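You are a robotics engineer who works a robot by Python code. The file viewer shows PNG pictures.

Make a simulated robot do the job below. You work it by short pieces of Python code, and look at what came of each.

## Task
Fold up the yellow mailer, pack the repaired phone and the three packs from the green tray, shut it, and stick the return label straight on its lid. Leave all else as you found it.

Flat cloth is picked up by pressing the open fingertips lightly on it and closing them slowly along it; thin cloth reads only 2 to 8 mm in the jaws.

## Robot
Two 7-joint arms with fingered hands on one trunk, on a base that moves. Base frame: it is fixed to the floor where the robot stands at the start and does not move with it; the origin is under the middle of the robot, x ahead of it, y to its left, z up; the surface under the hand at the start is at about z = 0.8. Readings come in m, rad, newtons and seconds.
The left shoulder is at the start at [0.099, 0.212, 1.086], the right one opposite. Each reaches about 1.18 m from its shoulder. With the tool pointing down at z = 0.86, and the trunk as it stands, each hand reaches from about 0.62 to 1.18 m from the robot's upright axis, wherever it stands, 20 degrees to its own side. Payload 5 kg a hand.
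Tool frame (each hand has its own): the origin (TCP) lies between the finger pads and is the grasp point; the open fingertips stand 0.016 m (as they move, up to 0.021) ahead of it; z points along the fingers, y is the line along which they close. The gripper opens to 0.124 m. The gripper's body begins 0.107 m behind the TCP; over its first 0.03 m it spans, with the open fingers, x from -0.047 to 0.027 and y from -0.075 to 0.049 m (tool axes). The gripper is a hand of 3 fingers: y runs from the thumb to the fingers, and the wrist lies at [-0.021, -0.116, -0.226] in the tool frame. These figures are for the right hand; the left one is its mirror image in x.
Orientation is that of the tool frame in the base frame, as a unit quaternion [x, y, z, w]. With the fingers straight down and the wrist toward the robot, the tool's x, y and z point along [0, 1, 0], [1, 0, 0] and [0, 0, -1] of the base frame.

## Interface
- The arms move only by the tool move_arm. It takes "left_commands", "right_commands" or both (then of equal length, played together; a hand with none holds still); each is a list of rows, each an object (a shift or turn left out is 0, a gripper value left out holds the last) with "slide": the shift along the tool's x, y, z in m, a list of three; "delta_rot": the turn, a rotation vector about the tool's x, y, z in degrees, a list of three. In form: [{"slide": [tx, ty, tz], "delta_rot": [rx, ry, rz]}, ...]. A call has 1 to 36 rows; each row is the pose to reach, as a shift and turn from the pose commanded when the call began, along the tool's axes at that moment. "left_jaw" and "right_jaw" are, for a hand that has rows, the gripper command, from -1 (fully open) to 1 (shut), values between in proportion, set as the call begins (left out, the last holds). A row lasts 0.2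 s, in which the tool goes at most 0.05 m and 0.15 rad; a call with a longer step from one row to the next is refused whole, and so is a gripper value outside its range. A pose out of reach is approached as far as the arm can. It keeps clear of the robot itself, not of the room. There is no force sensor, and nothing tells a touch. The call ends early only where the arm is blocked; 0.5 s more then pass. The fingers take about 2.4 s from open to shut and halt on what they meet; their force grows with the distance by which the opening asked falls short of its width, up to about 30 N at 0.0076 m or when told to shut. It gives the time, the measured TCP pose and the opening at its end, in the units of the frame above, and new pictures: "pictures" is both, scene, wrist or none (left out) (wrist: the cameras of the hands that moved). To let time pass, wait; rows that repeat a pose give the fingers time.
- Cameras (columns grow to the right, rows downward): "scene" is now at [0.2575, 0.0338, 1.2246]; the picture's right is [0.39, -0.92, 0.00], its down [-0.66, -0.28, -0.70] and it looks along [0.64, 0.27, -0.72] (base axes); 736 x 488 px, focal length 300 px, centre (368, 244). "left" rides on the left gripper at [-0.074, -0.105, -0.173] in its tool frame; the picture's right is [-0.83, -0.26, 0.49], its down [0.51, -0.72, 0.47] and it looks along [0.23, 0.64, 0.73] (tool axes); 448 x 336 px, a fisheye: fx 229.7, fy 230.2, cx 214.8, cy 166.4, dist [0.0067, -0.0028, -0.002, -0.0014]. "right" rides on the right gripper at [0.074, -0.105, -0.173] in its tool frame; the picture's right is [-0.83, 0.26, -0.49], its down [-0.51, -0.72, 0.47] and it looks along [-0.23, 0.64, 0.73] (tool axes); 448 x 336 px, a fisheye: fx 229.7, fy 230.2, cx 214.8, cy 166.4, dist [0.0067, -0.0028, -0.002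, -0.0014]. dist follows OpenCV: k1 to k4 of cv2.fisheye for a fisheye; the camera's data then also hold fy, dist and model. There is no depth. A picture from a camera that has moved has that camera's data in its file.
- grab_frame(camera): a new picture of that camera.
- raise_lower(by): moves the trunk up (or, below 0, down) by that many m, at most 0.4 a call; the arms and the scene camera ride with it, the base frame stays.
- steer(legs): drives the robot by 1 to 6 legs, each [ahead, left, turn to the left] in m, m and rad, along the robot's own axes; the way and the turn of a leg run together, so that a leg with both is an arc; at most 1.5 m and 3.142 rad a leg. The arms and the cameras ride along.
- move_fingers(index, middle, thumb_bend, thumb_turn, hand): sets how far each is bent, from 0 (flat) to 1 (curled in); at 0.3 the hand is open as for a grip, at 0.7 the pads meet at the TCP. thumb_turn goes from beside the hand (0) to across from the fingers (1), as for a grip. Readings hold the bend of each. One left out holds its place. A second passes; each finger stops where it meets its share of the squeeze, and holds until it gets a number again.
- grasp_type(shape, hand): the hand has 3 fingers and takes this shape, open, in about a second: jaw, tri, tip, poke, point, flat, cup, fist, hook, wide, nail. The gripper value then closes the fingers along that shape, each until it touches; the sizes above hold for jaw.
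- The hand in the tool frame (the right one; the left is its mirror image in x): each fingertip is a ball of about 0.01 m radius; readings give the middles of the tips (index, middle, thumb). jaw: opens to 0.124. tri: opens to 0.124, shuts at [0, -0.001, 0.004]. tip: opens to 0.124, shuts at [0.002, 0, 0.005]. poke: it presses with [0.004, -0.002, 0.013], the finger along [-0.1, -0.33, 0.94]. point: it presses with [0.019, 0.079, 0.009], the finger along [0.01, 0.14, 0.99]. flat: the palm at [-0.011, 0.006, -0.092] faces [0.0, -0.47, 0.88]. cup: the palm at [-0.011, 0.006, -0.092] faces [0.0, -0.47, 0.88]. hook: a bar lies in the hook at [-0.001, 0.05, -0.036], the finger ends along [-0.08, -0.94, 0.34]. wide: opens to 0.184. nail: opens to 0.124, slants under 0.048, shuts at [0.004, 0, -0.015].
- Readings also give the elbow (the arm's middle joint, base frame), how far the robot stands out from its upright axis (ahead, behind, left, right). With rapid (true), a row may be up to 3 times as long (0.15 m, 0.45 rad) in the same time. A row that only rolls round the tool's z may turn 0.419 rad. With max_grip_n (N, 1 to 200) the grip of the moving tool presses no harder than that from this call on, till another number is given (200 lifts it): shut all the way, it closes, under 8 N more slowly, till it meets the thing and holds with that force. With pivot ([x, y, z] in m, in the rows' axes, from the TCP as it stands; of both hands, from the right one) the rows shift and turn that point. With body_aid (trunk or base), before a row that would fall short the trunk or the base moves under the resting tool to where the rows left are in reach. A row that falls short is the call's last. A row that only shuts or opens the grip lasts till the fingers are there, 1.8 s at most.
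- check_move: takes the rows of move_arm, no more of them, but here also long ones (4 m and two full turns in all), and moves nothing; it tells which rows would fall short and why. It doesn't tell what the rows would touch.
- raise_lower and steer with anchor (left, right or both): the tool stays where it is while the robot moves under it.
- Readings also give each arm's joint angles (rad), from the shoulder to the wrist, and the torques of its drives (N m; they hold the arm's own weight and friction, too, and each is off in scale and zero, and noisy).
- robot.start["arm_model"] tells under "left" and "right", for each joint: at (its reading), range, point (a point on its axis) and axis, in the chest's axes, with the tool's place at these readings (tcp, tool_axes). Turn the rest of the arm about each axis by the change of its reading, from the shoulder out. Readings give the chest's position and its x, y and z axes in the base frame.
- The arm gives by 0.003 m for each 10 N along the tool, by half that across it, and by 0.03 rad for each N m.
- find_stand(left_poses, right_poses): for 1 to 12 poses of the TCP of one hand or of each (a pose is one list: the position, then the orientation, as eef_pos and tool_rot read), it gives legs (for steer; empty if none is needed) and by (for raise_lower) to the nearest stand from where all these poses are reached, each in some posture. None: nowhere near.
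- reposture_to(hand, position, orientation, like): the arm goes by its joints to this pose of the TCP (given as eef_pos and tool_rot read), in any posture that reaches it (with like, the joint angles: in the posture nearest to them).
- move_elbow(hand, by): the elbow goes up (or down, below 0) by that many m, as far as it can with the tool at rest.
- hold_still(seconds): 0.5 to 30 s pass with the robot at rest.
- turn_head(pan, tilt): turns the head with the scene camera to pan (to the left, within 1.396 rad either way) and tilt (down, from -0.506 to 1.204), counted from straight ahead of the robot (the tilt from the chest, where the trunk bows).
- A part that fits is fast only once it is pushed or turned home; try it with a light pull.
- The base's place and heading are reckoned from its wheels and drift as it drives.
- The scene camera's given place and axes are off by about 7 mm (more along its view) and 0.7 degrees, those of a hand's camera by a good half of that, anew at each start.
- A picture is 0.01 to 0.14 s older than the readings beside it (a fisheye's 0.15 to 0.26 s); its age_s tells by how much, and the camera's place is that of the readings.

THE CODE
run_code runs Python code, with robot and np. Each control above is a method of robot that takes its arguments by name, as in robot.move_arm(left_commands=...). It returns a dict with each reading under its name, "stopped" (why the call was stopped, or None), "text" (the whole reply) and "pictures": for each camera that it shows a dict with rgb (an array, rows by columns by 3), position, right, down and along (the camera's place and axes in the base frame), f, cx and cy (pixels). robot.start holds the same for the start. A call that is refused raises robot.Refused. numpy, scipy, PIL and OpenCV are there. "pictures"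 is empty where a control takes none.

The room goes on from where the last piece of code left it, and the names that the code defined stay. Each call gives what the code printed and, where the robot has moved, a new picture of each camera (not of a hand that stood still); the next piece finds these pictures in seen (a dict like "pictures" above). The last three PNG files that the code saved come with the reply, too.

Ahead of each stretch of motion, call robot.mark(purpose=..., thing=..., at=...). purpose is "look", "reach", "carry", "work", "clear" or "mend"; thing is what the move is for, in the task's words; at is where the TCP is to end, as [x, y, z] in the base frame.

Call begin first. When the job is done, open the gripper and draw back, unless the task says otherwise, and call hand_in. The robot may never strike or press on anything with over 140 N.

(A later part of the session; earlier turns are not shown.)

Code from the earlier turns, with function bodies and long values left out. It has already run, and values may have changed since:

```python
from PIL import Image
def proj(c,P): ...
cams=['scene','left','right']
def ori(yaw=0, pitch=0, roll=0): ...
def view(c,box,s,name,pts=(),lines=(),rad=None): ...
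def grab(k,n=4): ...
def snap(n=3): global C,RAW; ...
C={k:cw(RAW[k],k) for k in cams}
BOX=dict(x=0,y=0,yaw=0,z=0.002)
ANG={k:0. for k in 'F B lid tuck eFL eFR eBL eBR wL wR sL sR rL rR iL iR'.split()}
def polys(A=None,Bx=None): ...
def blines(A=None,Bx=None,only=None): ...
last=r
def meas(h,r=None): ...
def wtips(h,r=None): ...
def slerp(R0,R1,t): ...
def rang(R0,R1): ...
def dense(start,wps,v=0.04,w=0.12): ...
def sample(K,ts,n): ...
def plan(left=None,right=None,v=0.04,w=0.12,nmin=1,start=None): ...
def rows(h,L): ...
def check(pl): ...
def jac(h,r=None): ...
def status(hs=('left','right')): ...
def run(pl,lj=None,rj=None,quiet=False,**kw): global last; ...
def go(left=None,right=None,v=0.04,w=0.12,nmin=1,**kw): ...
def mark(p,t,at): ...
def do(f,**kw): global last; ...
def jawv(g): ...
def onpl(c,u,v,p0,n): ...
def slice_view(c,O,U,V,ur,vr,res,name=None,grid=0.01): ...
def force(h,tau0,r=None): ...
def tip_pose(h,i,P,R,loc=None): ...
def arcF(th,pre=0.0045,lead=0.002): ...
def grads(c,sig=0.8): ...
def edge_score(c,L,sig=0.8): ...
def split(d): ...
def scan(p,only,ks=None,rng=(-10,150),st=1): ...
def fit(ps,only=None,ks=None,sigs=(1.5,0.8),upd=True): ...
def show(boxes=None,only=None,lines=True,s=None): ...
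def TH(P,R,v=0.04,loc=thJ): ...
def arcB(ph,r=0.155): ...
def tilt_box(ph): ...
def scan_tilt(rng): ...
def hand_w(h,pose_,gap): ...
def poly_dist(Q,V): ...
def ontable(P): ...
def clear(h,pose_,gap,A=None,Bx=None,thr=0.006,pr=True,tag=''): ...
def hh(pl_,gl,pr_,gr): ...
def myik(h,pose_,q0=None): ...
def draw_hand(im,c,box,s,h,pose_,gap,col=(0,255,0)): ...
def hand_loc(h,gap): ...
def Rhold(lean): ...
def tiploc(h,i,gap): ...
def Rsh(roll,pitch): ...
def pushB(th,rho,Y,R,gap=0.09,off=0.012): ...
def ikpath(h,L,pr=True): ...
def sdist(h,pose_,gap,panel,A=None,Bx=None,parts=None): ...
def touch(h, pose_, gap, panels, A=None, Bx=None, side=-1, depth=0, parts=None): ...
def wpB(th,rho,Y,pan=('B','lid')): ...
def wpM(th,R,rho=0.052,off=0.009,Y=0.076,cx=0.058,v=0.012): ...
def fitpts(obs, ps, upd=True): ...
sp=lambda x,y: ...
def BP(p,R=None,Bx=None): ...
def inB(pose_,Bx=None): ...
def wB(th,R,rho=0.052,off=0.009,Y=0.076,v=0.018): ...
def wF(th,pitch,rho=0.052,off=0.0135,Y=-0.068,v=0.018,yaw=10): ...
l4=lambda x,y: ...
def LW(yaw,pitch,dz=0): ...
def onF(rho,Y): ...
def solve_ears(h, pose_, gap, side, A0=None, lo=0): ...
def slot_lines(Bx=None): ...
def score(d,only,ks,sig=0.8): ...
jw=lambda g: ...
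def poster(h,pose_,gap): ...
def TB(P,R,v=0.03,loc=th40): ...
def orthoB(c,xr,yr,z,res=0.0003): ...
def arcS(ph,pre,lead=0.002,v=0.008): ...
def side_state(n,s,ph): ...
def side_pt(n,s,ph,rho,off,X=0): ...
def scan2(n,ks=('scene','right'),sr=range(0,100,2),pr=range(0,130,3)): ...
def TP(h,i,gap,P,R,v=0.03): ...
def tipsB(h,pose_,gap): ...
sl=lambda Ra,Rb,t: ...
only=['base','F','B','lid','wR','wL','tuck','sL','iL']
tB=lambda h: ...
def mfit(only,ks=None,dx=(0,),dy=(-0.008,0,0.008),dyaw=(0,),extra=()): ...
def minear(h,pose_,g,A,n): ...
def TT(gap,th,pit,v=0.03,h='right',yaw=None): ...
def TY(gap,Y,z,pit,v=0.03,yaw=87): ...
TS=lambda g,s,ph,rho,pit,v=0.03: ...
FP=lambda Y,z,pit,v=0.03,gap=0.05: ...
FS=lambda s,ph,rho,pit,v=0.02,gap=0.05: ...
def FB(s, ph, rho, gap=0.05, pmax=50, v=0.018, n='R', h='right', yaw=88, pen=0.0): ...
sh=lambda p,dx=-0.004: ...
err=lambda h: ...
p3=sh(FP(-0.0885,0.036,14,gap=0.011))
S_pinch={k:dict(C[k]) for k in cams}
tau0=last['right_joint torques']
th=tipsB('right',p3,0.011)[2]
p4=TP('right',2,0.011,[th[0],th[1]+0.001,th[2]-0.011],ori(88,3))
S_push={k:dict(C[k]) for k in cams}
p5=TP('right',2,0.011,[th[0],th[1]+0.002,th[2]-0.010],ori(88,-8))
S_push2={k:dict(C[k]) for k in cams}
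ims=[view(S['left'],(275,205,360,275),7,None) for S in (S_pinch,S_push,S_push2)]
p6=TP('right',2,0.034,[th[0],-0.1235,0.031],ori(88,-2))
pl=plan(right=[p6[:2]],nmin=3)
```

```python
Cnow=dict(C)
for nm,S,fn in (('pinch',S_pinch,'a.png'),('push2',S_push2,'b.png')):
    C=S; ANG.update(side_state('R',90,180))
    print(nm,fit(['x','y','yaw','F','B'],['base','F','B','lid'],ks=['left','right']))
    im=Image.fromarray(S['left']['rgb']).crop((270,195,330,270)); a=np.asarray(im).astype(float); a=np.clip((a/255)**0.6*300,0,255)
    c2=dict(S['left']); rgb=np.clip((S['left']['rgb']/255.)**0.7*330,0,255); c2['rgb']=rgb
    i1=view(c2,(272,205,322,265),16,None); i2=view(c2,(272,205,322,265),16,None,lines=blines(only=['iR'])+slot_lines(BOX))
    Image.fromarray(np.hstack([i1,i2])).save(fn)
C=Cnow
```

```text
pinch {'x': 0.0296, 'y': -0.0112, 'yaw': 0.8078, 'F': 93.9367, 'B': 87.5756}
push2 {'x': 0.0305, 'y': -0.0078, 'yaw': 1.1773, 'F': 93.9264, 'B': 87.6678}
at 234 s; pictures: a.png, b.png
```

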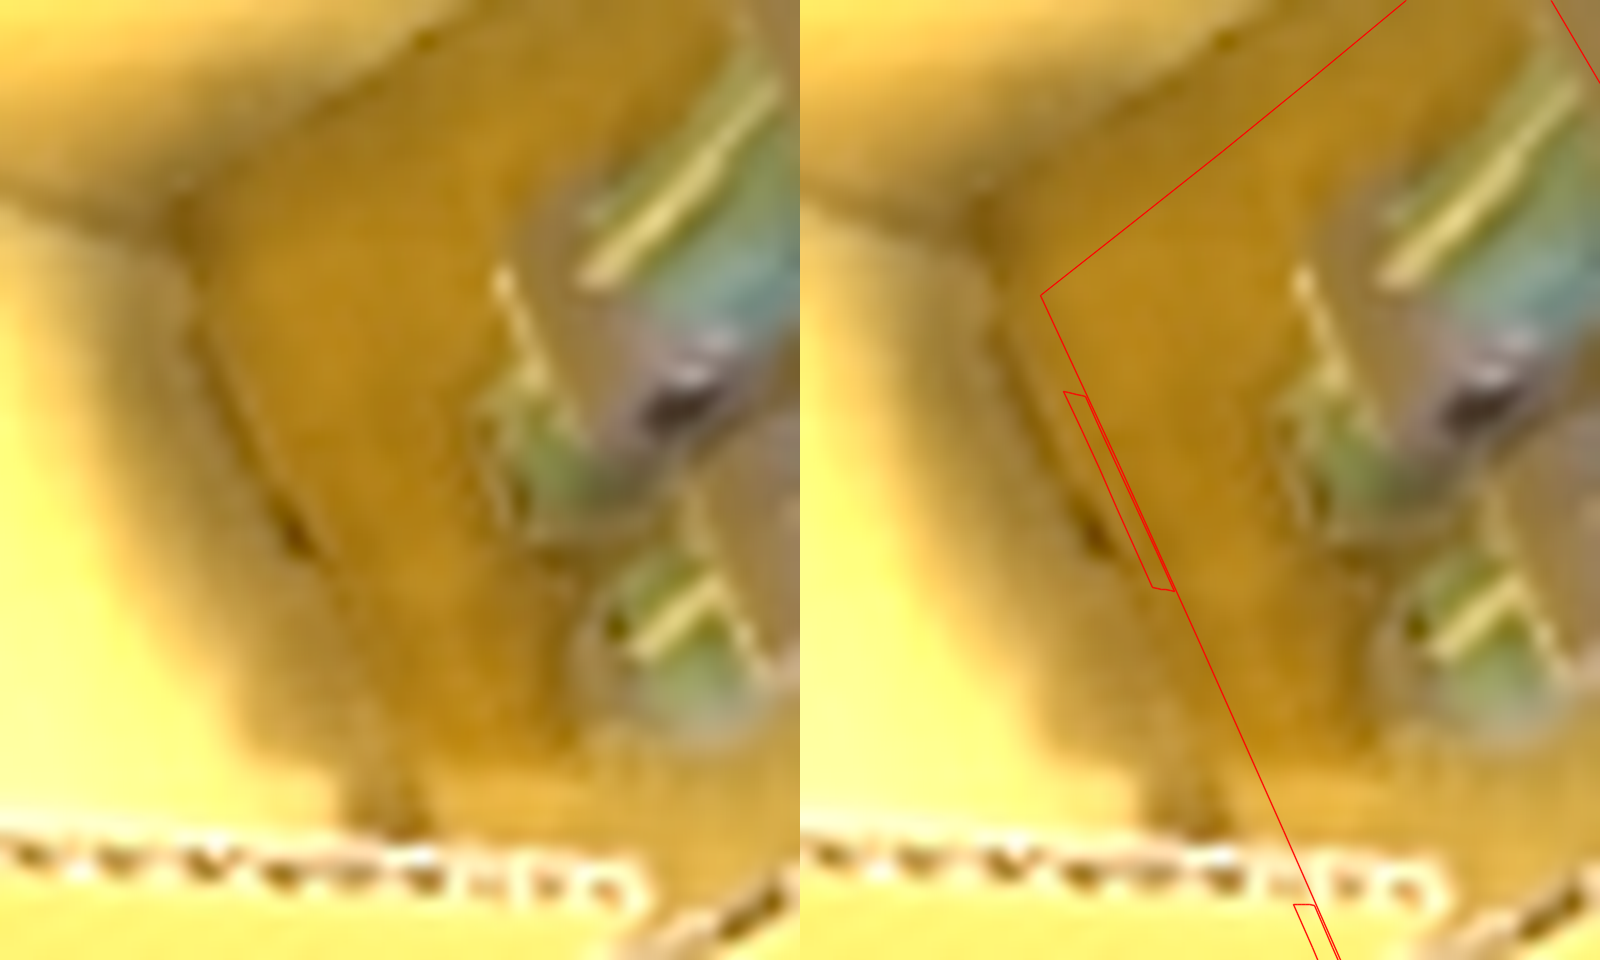

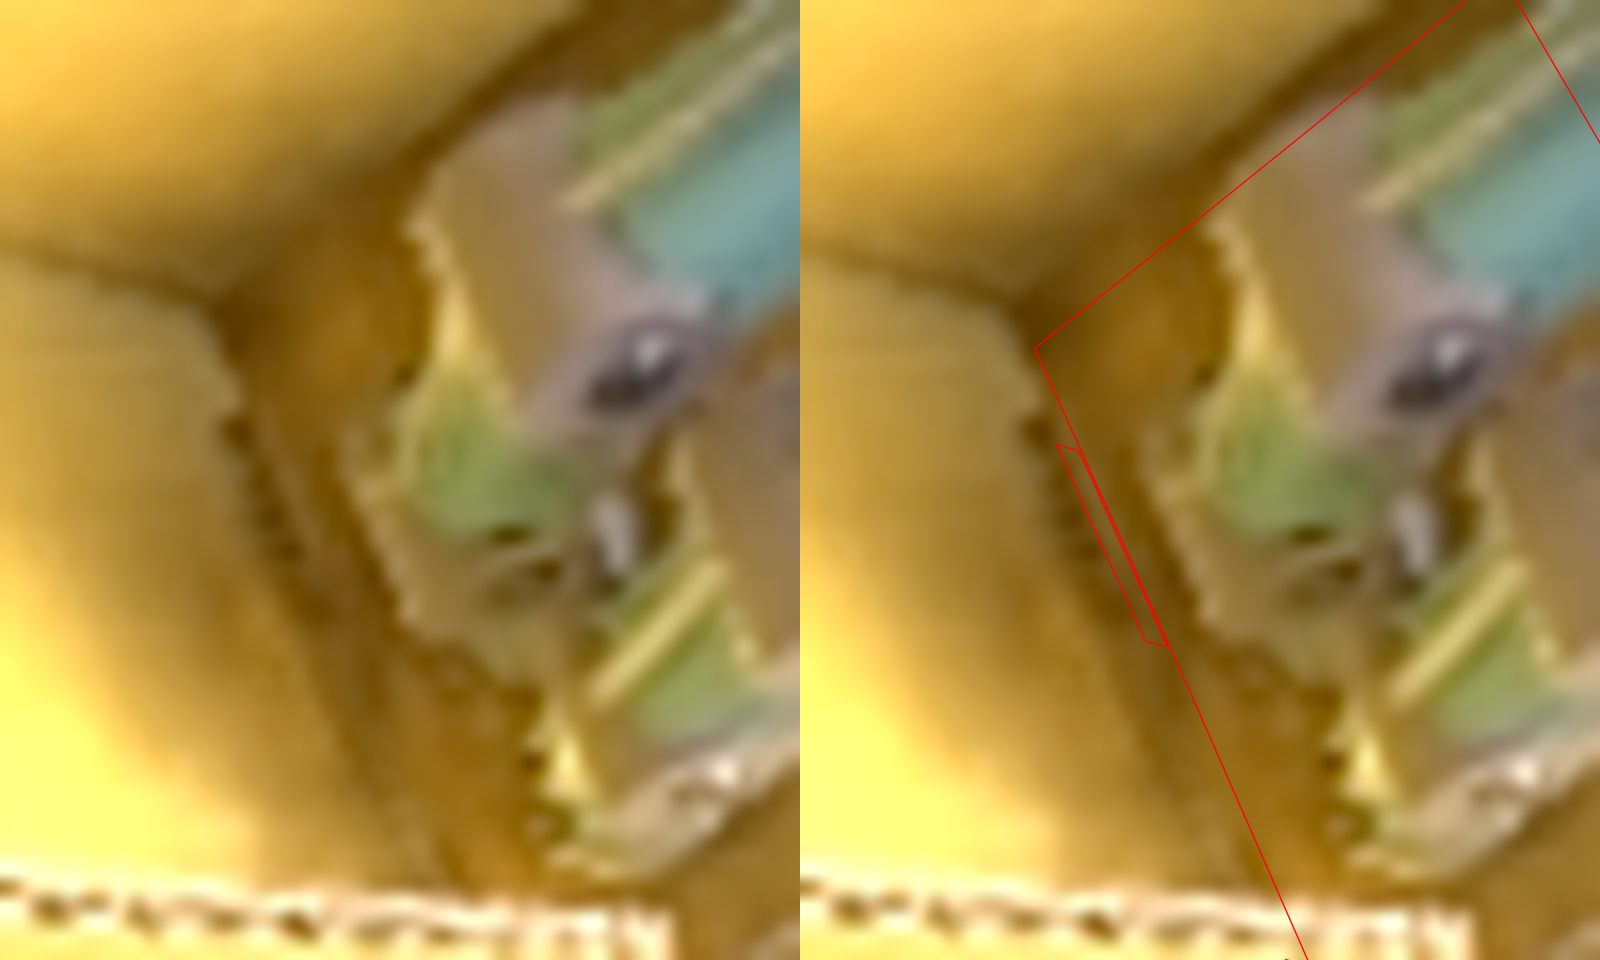

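```python
BOX.update(x=0.0301,y=-0.0006,yaw=1.5); ANG.update(F=94,B=90)
TPs={'pinch':np.array([[0.0179,-0.0903,0.0411],[0.0412,-0.0901,0.0411],[0.0256,-0.1205,0.0363]]),'push':np.array([[0.0181,-0.0941,0.0369],[0.0425,-0.0912,0.0368],[0.0267,-0.1188,0.0365]]),'push2':np.array([[0.0175,-0.0949,0.0323],[0.0409,-0.0918,0.0326],[0.0259,-0.1207,0.0359]]),'now':wtips('right')}
SS={'pinch':S_pinch,'push':S_push,'push2':S_push2,'now':Cnow}
def gam(c,g=0.7,k=330): c=dict(c); c['rgb']=np.clip((c['rgb']/255.)**g*k,0,255); return c
ims=[view(gam(SS[k]['scene']),(360,175,430,225),13,None,pts=TPs[k],rad=0.01) for k in SS]
Image.fromarray(np.vstack([np.hstack(ims[:2]),np.hstack(ims[2:])])).save('a.png')
ims=[view(gam(SS[k]['left']),(275,205,345,265),12,None,pts=TPs[k][:2],rad=0.01) for k in SS]
Image.fromarray(np.vstack([np.hstack(ims[:2]),np.hstack(ims[2:])])).save('b.png')
ims=[view(gam(SS[k]['right'],0.8,290),(170,160,270,270),7,None,pts=TPs[k],rad=0.01) for k in SS]
Image.fromarray(np.vstack([np.hstack(ims[:2]),np.hstack(ims[2:])])).save('c.png')
```

```text
at 234 s; pictures: a.png, b.png, c.png
```

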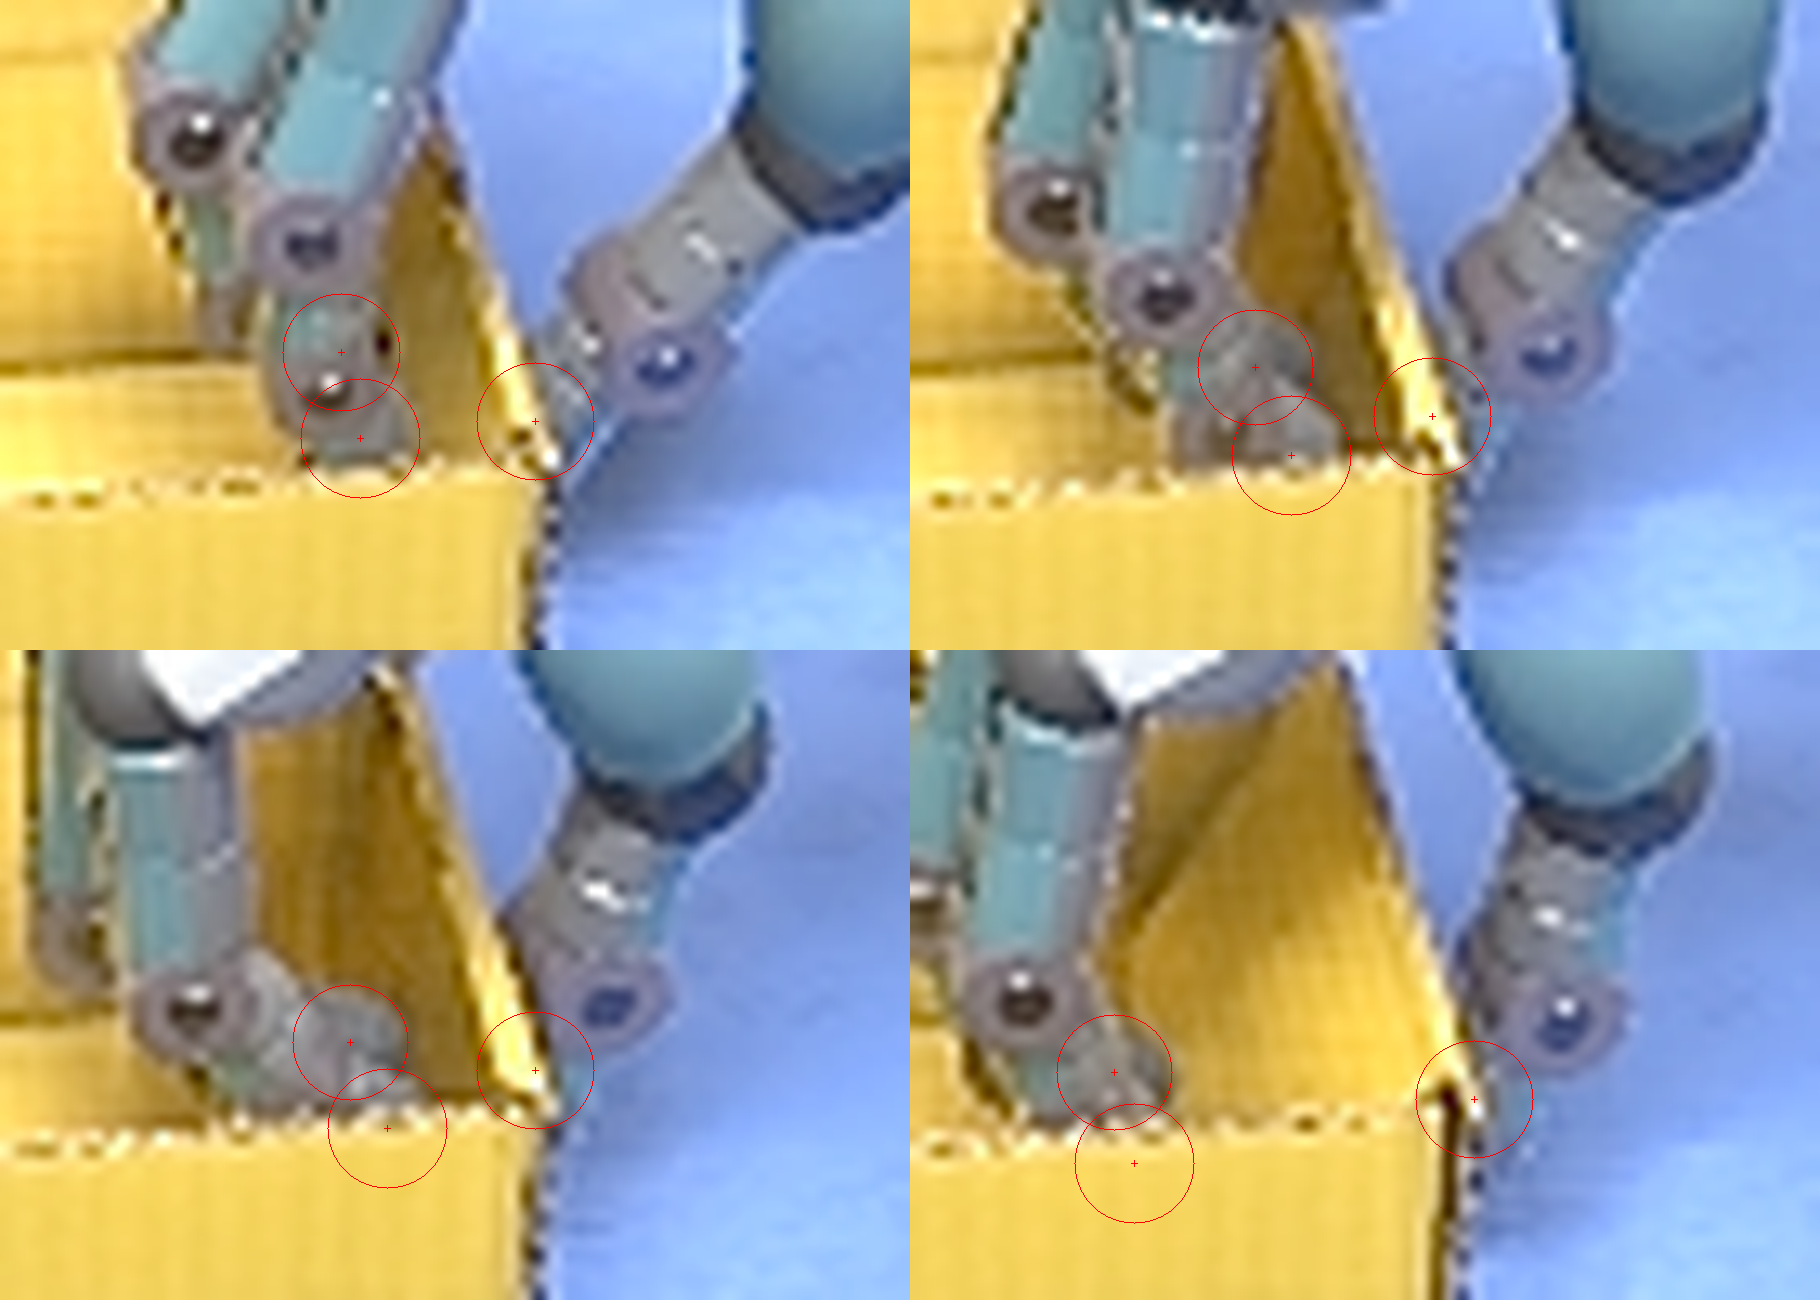

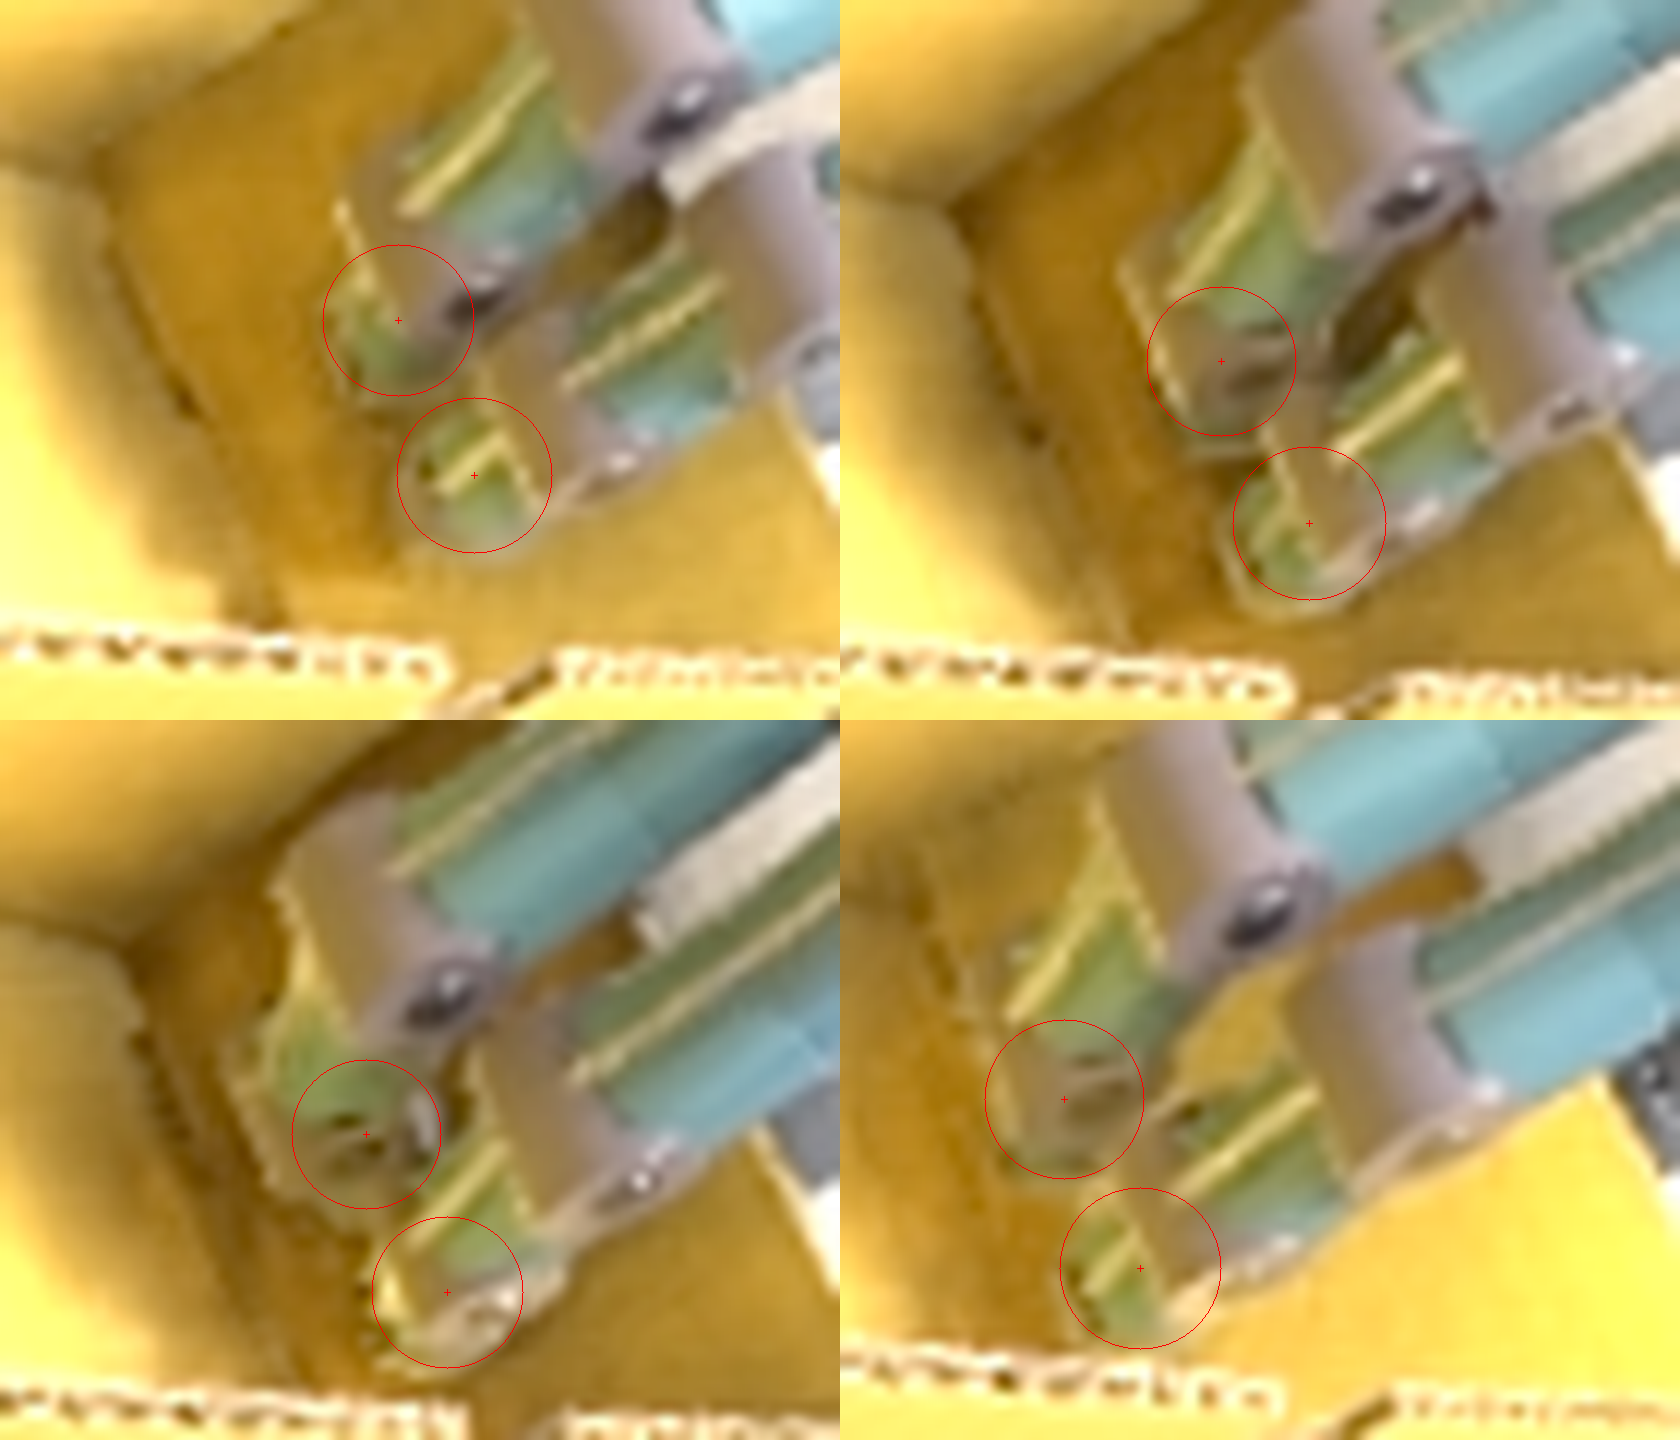

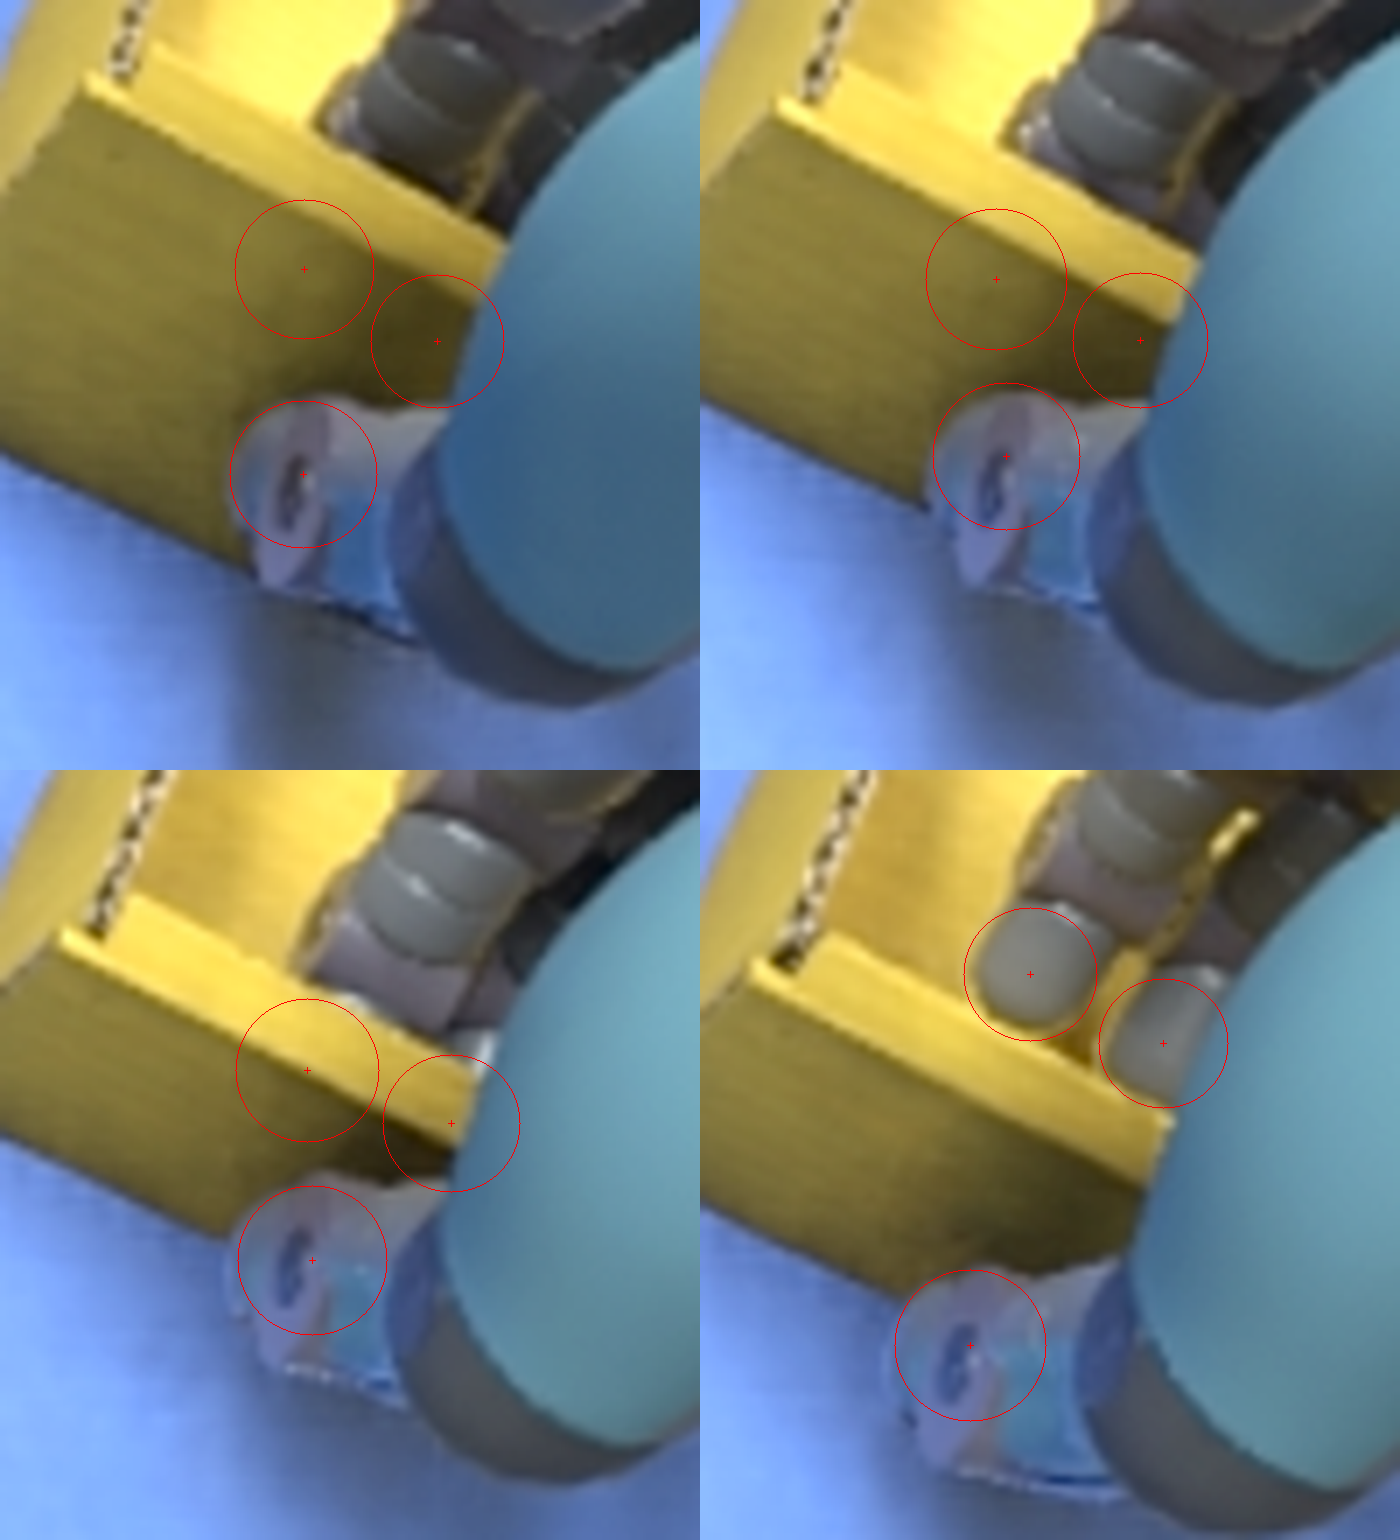

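```python
g=0.034
TH=lambda Y,z,pit,v=0.02:TP('right',2,g,[-0.009,Y,z],ori(88,pit),v)
wb=[TH(-0.1235,0.046,10,0.015),TH(-0.123,0.052,30),TH(-0.126,0.056,45),TH(-0.16,0.058,50),TH(-0.205,0.062,50,0.03)]
for p in wb: print(tipsB('right',p,g)[[0,2],1:].tolist())
print(poster('right',wb[-1][:2],g))
mark('mend','yellow mailer: right inner wall',wb[-1][0])
go(right=wb,quiet=True)
do('move_fingers',index=0.42,middle=1.0,thumb_bend=0.665,hand='right')
do('hold_still',seconds=0.6)
print(last['right_bend'],last['right_fingertips'],last['right_finger_gap'])
snap(6); print(mfit(only,dy=(-0.004,0.003),dyaw=(0,),extra=['F','B']))
r=scan2('R',ks=cams,sr=range(30,70,2),pr=range(40,130,3)); print(r); ANG.update(side_state('R',r[1],r[2]))
view(C['scene'],(370,130,470,230),11,'a.png',pts=wtips('right'),rad=0.01); view(C['right'],(130,70,330,290),5,'b.png',pts=wtips('right'),rad=0.01); view(C['left'],(300,150,420,290),8,'c.png',pts=wtips('right'),rad=0.01)
```

```text
[[-0.0691, 0.0535], [-0.1235, 0.046]]
[[-0.0745, 0.0776], [-0.123, 0.052]]
[[-0.0857, 0.0932], [-0.126, 0.056]]
[[-0.1231, 0.0985], [-0.16, 0.058]]
[[-0.1681, 0.1025], [-0.205, 0.062]]
('wrist', 0.001)
[0.42, 0.87, 0.66, 1.0] [[0.0091, 0.0528, 0.0042], [-0.0139, -0.0224, -0.0377], [0.0029, -0.018, 0.0034]] 0.0565
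[(993.4, {'x': 0.029, 'y': -0.0016, 'yaw': 0.3009, 'F': 95.7323, 'B': 91.4079}), (991.5, {'x': 0.0289, 'y': -0.0019, 'yaw': 0.3489, 'F': 95.4873, 'B': 91.2391})]
(np.float64(226.0), 46, 97)
at 239 s; pictures: scene, right, a.png, b.png, c.png
```

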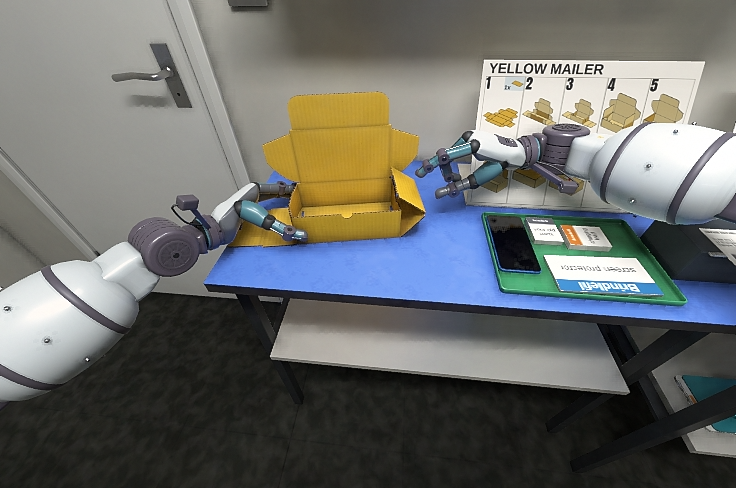

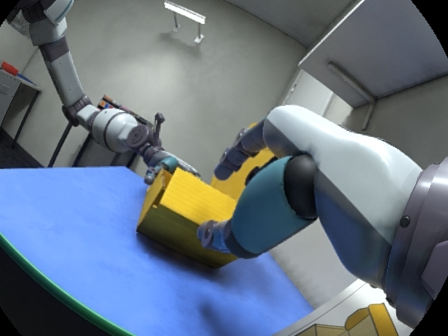

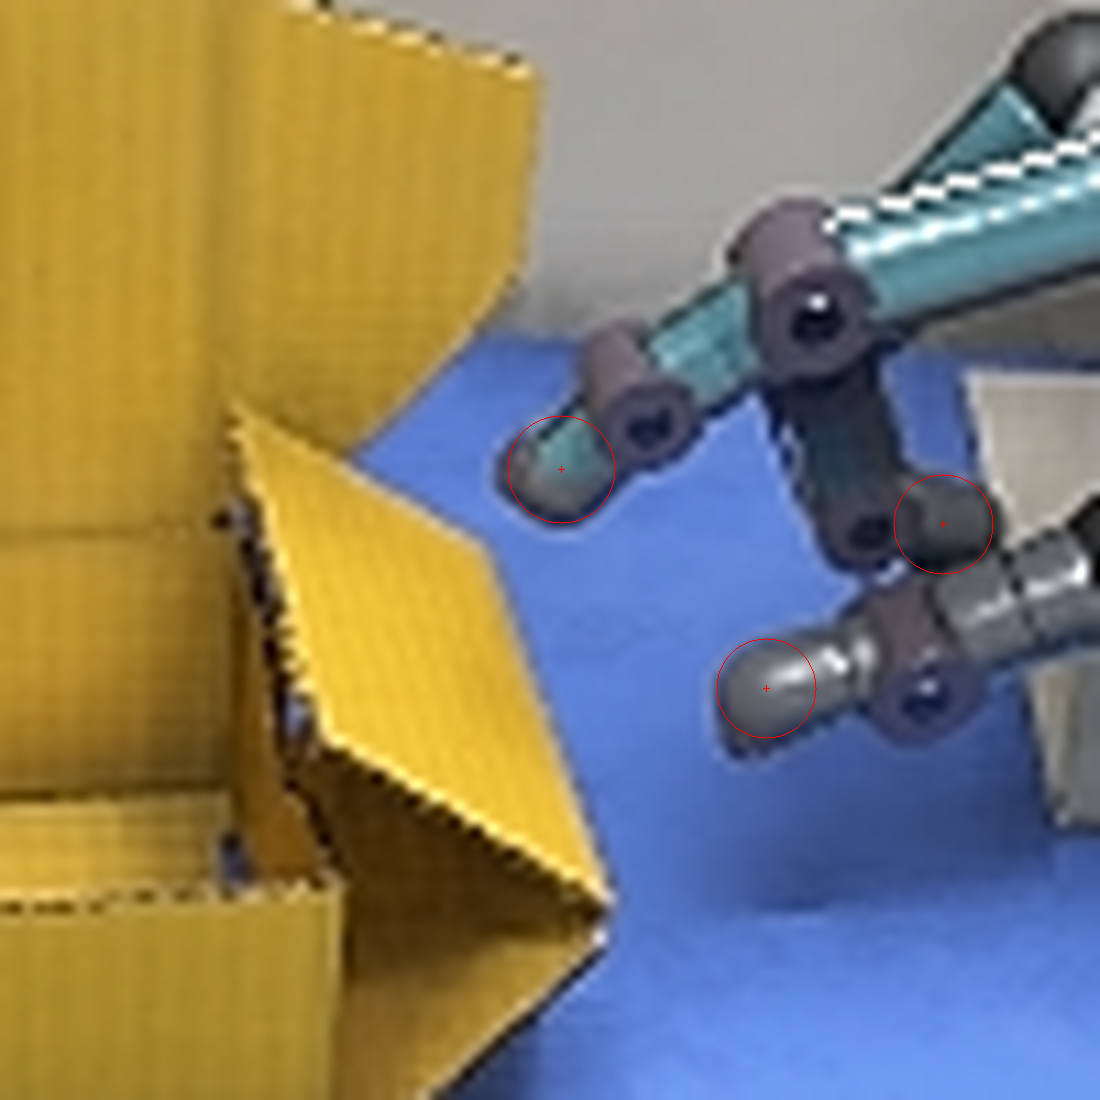

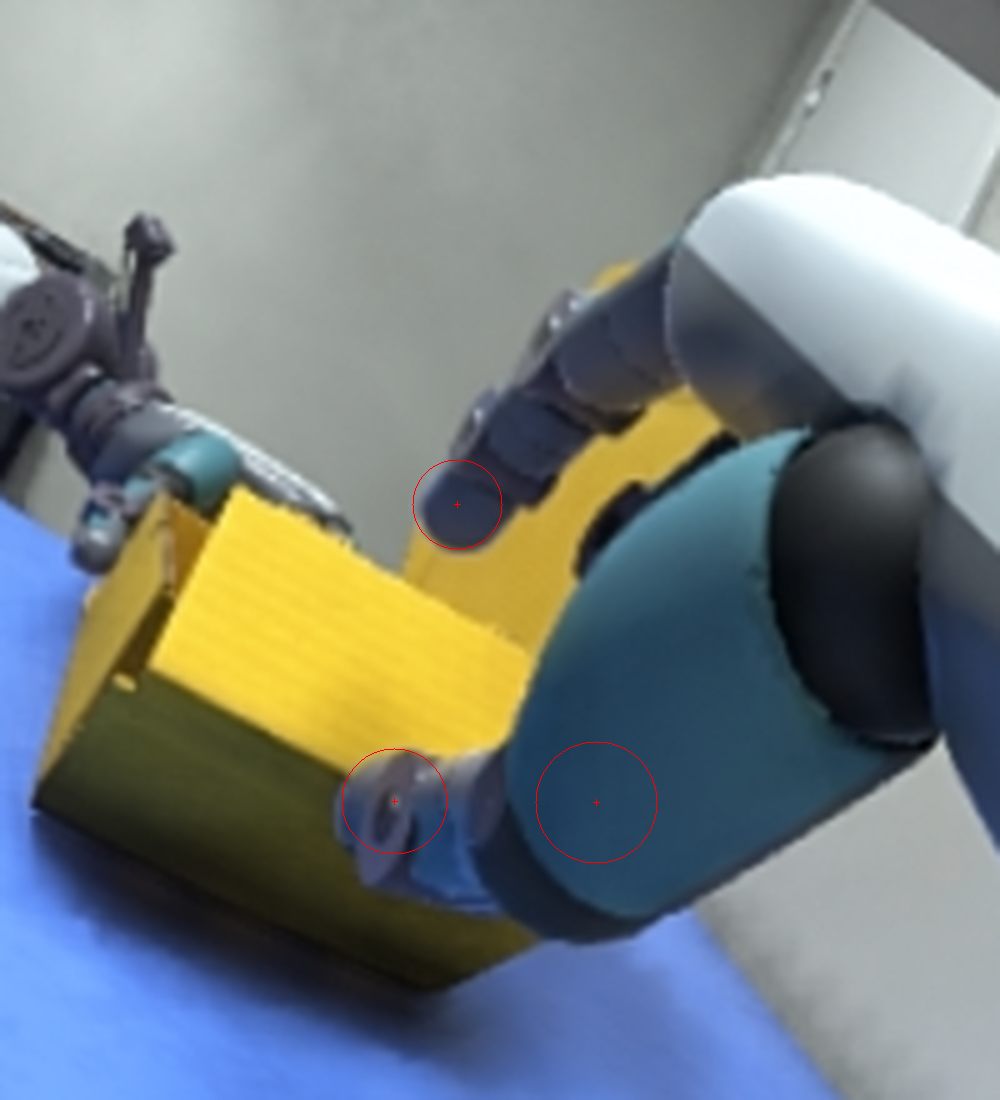

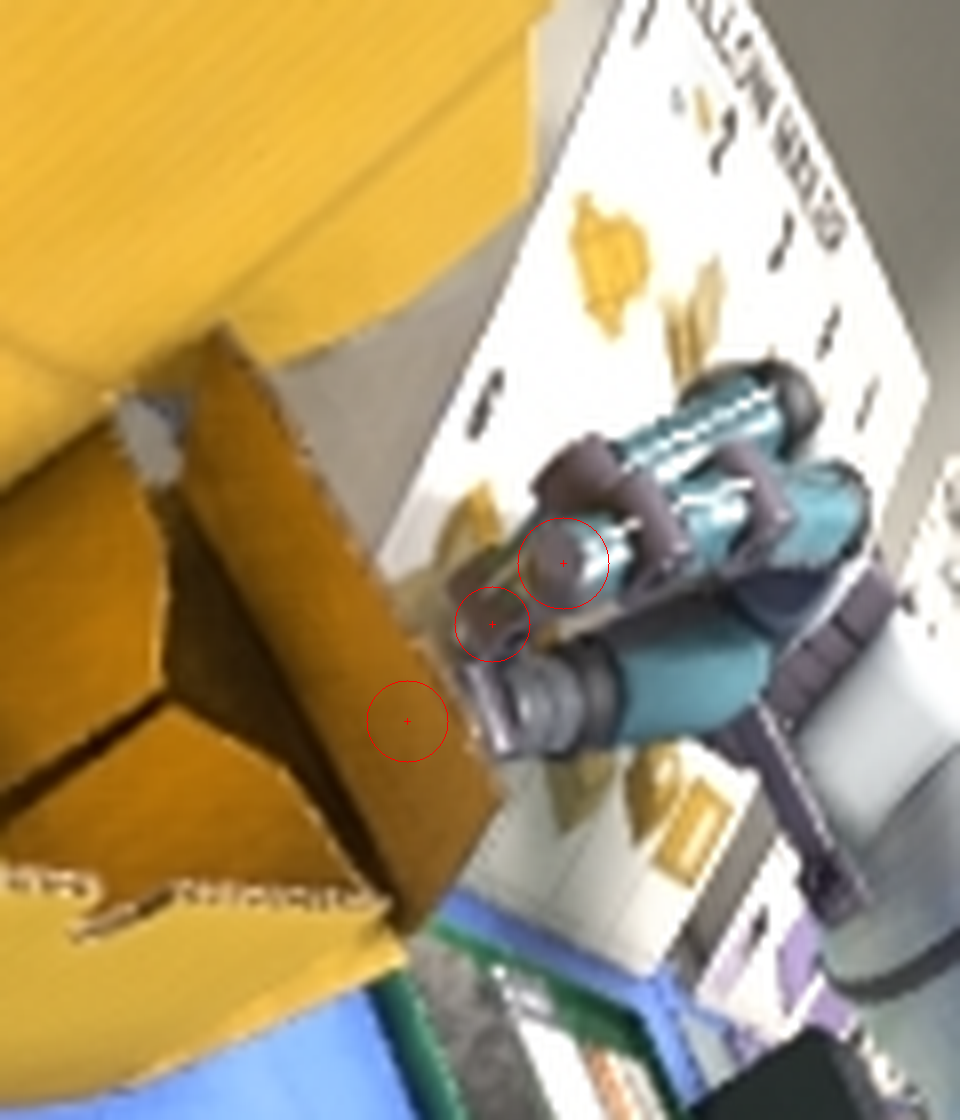

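```python
import inspect
snap(3); status(); print(BOX); print(ANG)
show(lines=False)
```

```text
left tcp [0.0375 0.0933 0.0362] err mm [ 1.2 -2.1  0.2] rot err deg [-0.3  0.2  0.1] gap 0.1265 bend [0.33, 0.34, 0.19, 0.97]
   tips [[0.104, 0.0932, 0.0441], [0.1037, 0.1028, 0.0213], [-0.0389, 0.0853, 0.0345]] q [ 1.25  0.91 -0.77  1.91  1.18 -0.39  1.2 ] tau [22.6, 18.13, 19.19, 13.34, -0.12, 1.62, 0.03] elbow [-0.46  0.57  0.05]
right tcp [ 0.0267 -0.1893  0.085 ] err mm [0.1 1.2 0.2] rot err deg [-0.   0.   0.2] gap 0.0565 bend [0.42, 0.87, 0.66, 1.0]
   tips [[0.0178, -0.1521, 0.1227], [0.0404, -0.2326, 0.0921], [0.0237, -0.1982, 0.069]] q [ 1.98  0.99 -1.55  1.43 -0.06  1.1   1.4 ] tau [39.28, 7.02, 18.65, 1.74, 1.94, 0.39, 0.03] elbow [-0.36 -0.6   0.22]
{'x': 0.029, 'y': -0.0016, 'yaw': 0.3009, 'z': 0.003, 'roll': 0, 'pitch': 0}
{'F': 95.7323, 'B': 91.4079, 'lid': 0, 'tuck': 6.0172, 'eFL': 78, 'eFR': 90, 'eBL': 76, 'eBR': 90, 'wL': 0.0, 'wR': 0.0, 'sL': 0.0, 'sR': 46, 'rL': 0.0, 'rR': 48.5, 'iL': 0.0, 'iR': 48.5}
at 239 s; pictures: a.png, b.png, c.png
```

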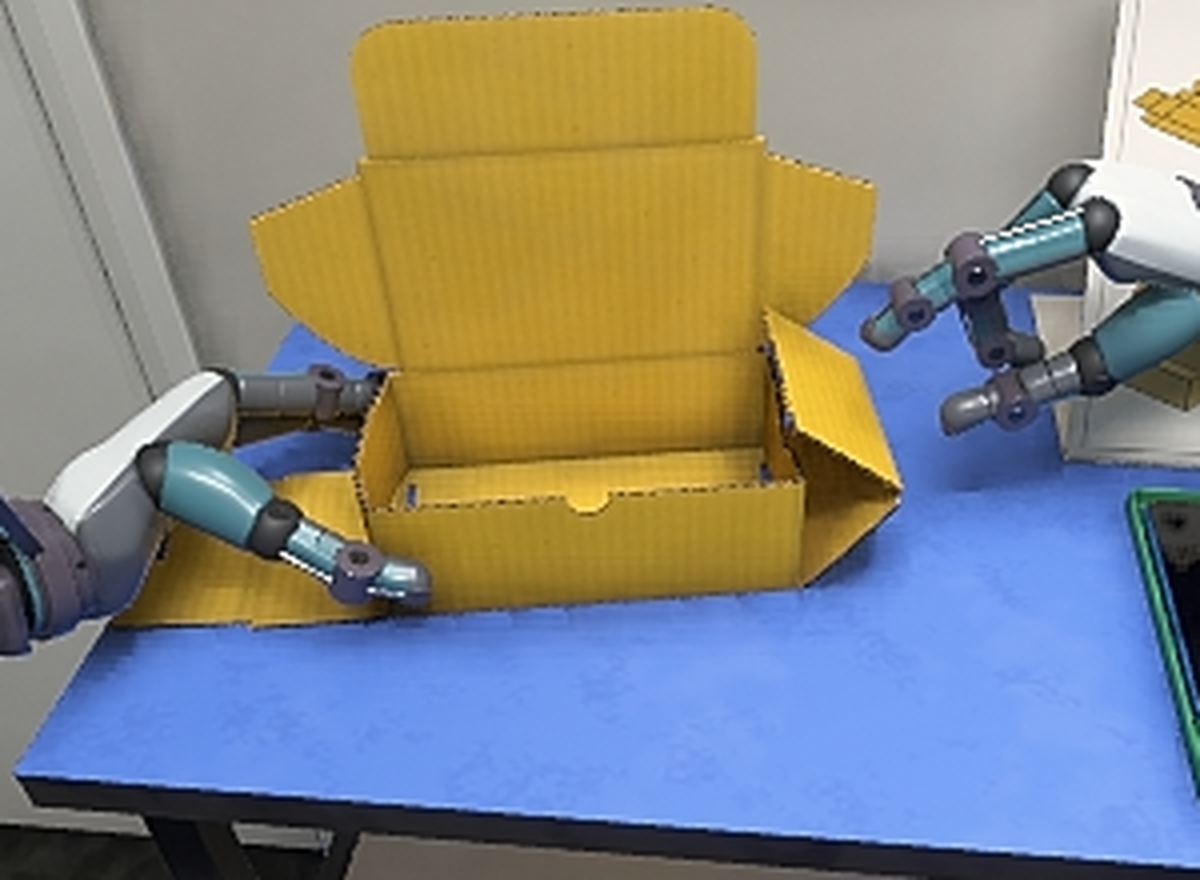

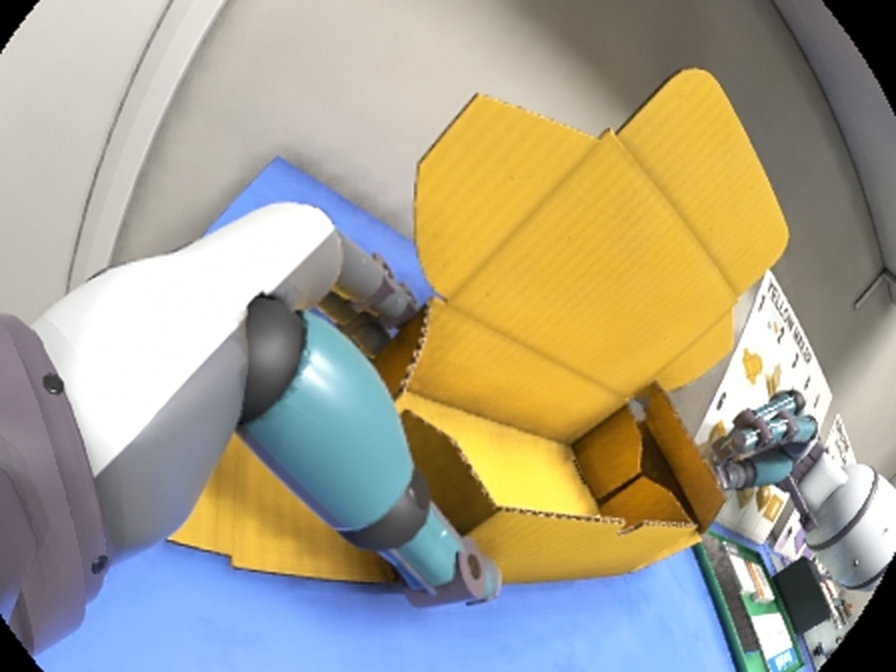

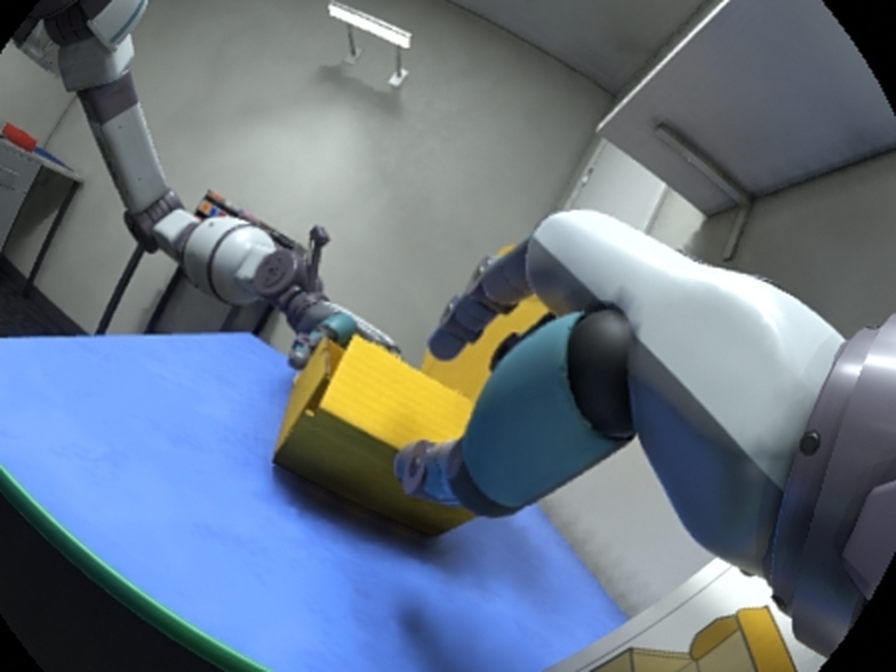

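```python
P,R=meas('right'); T=wtips('right')
a=view(C['scene'],(405,120,505,210),12,'a.png',pts=list(T),rad=0.01)
print(proj(C['left'],T[1]))
b=view(C['left'],(340,180,440,270),12,'b.png',pts=list(T),rad=0.01)
print((T-P)@R)
```

```text
[361.4817 227.9926]
[[ 0.0091  0.0528  0.0042]
 [-0.0139 -0.0224 -0.0377]
 [ 0.0029 -0.018   0.0034]]
at 239 s; pictures: a.png, b.png
```

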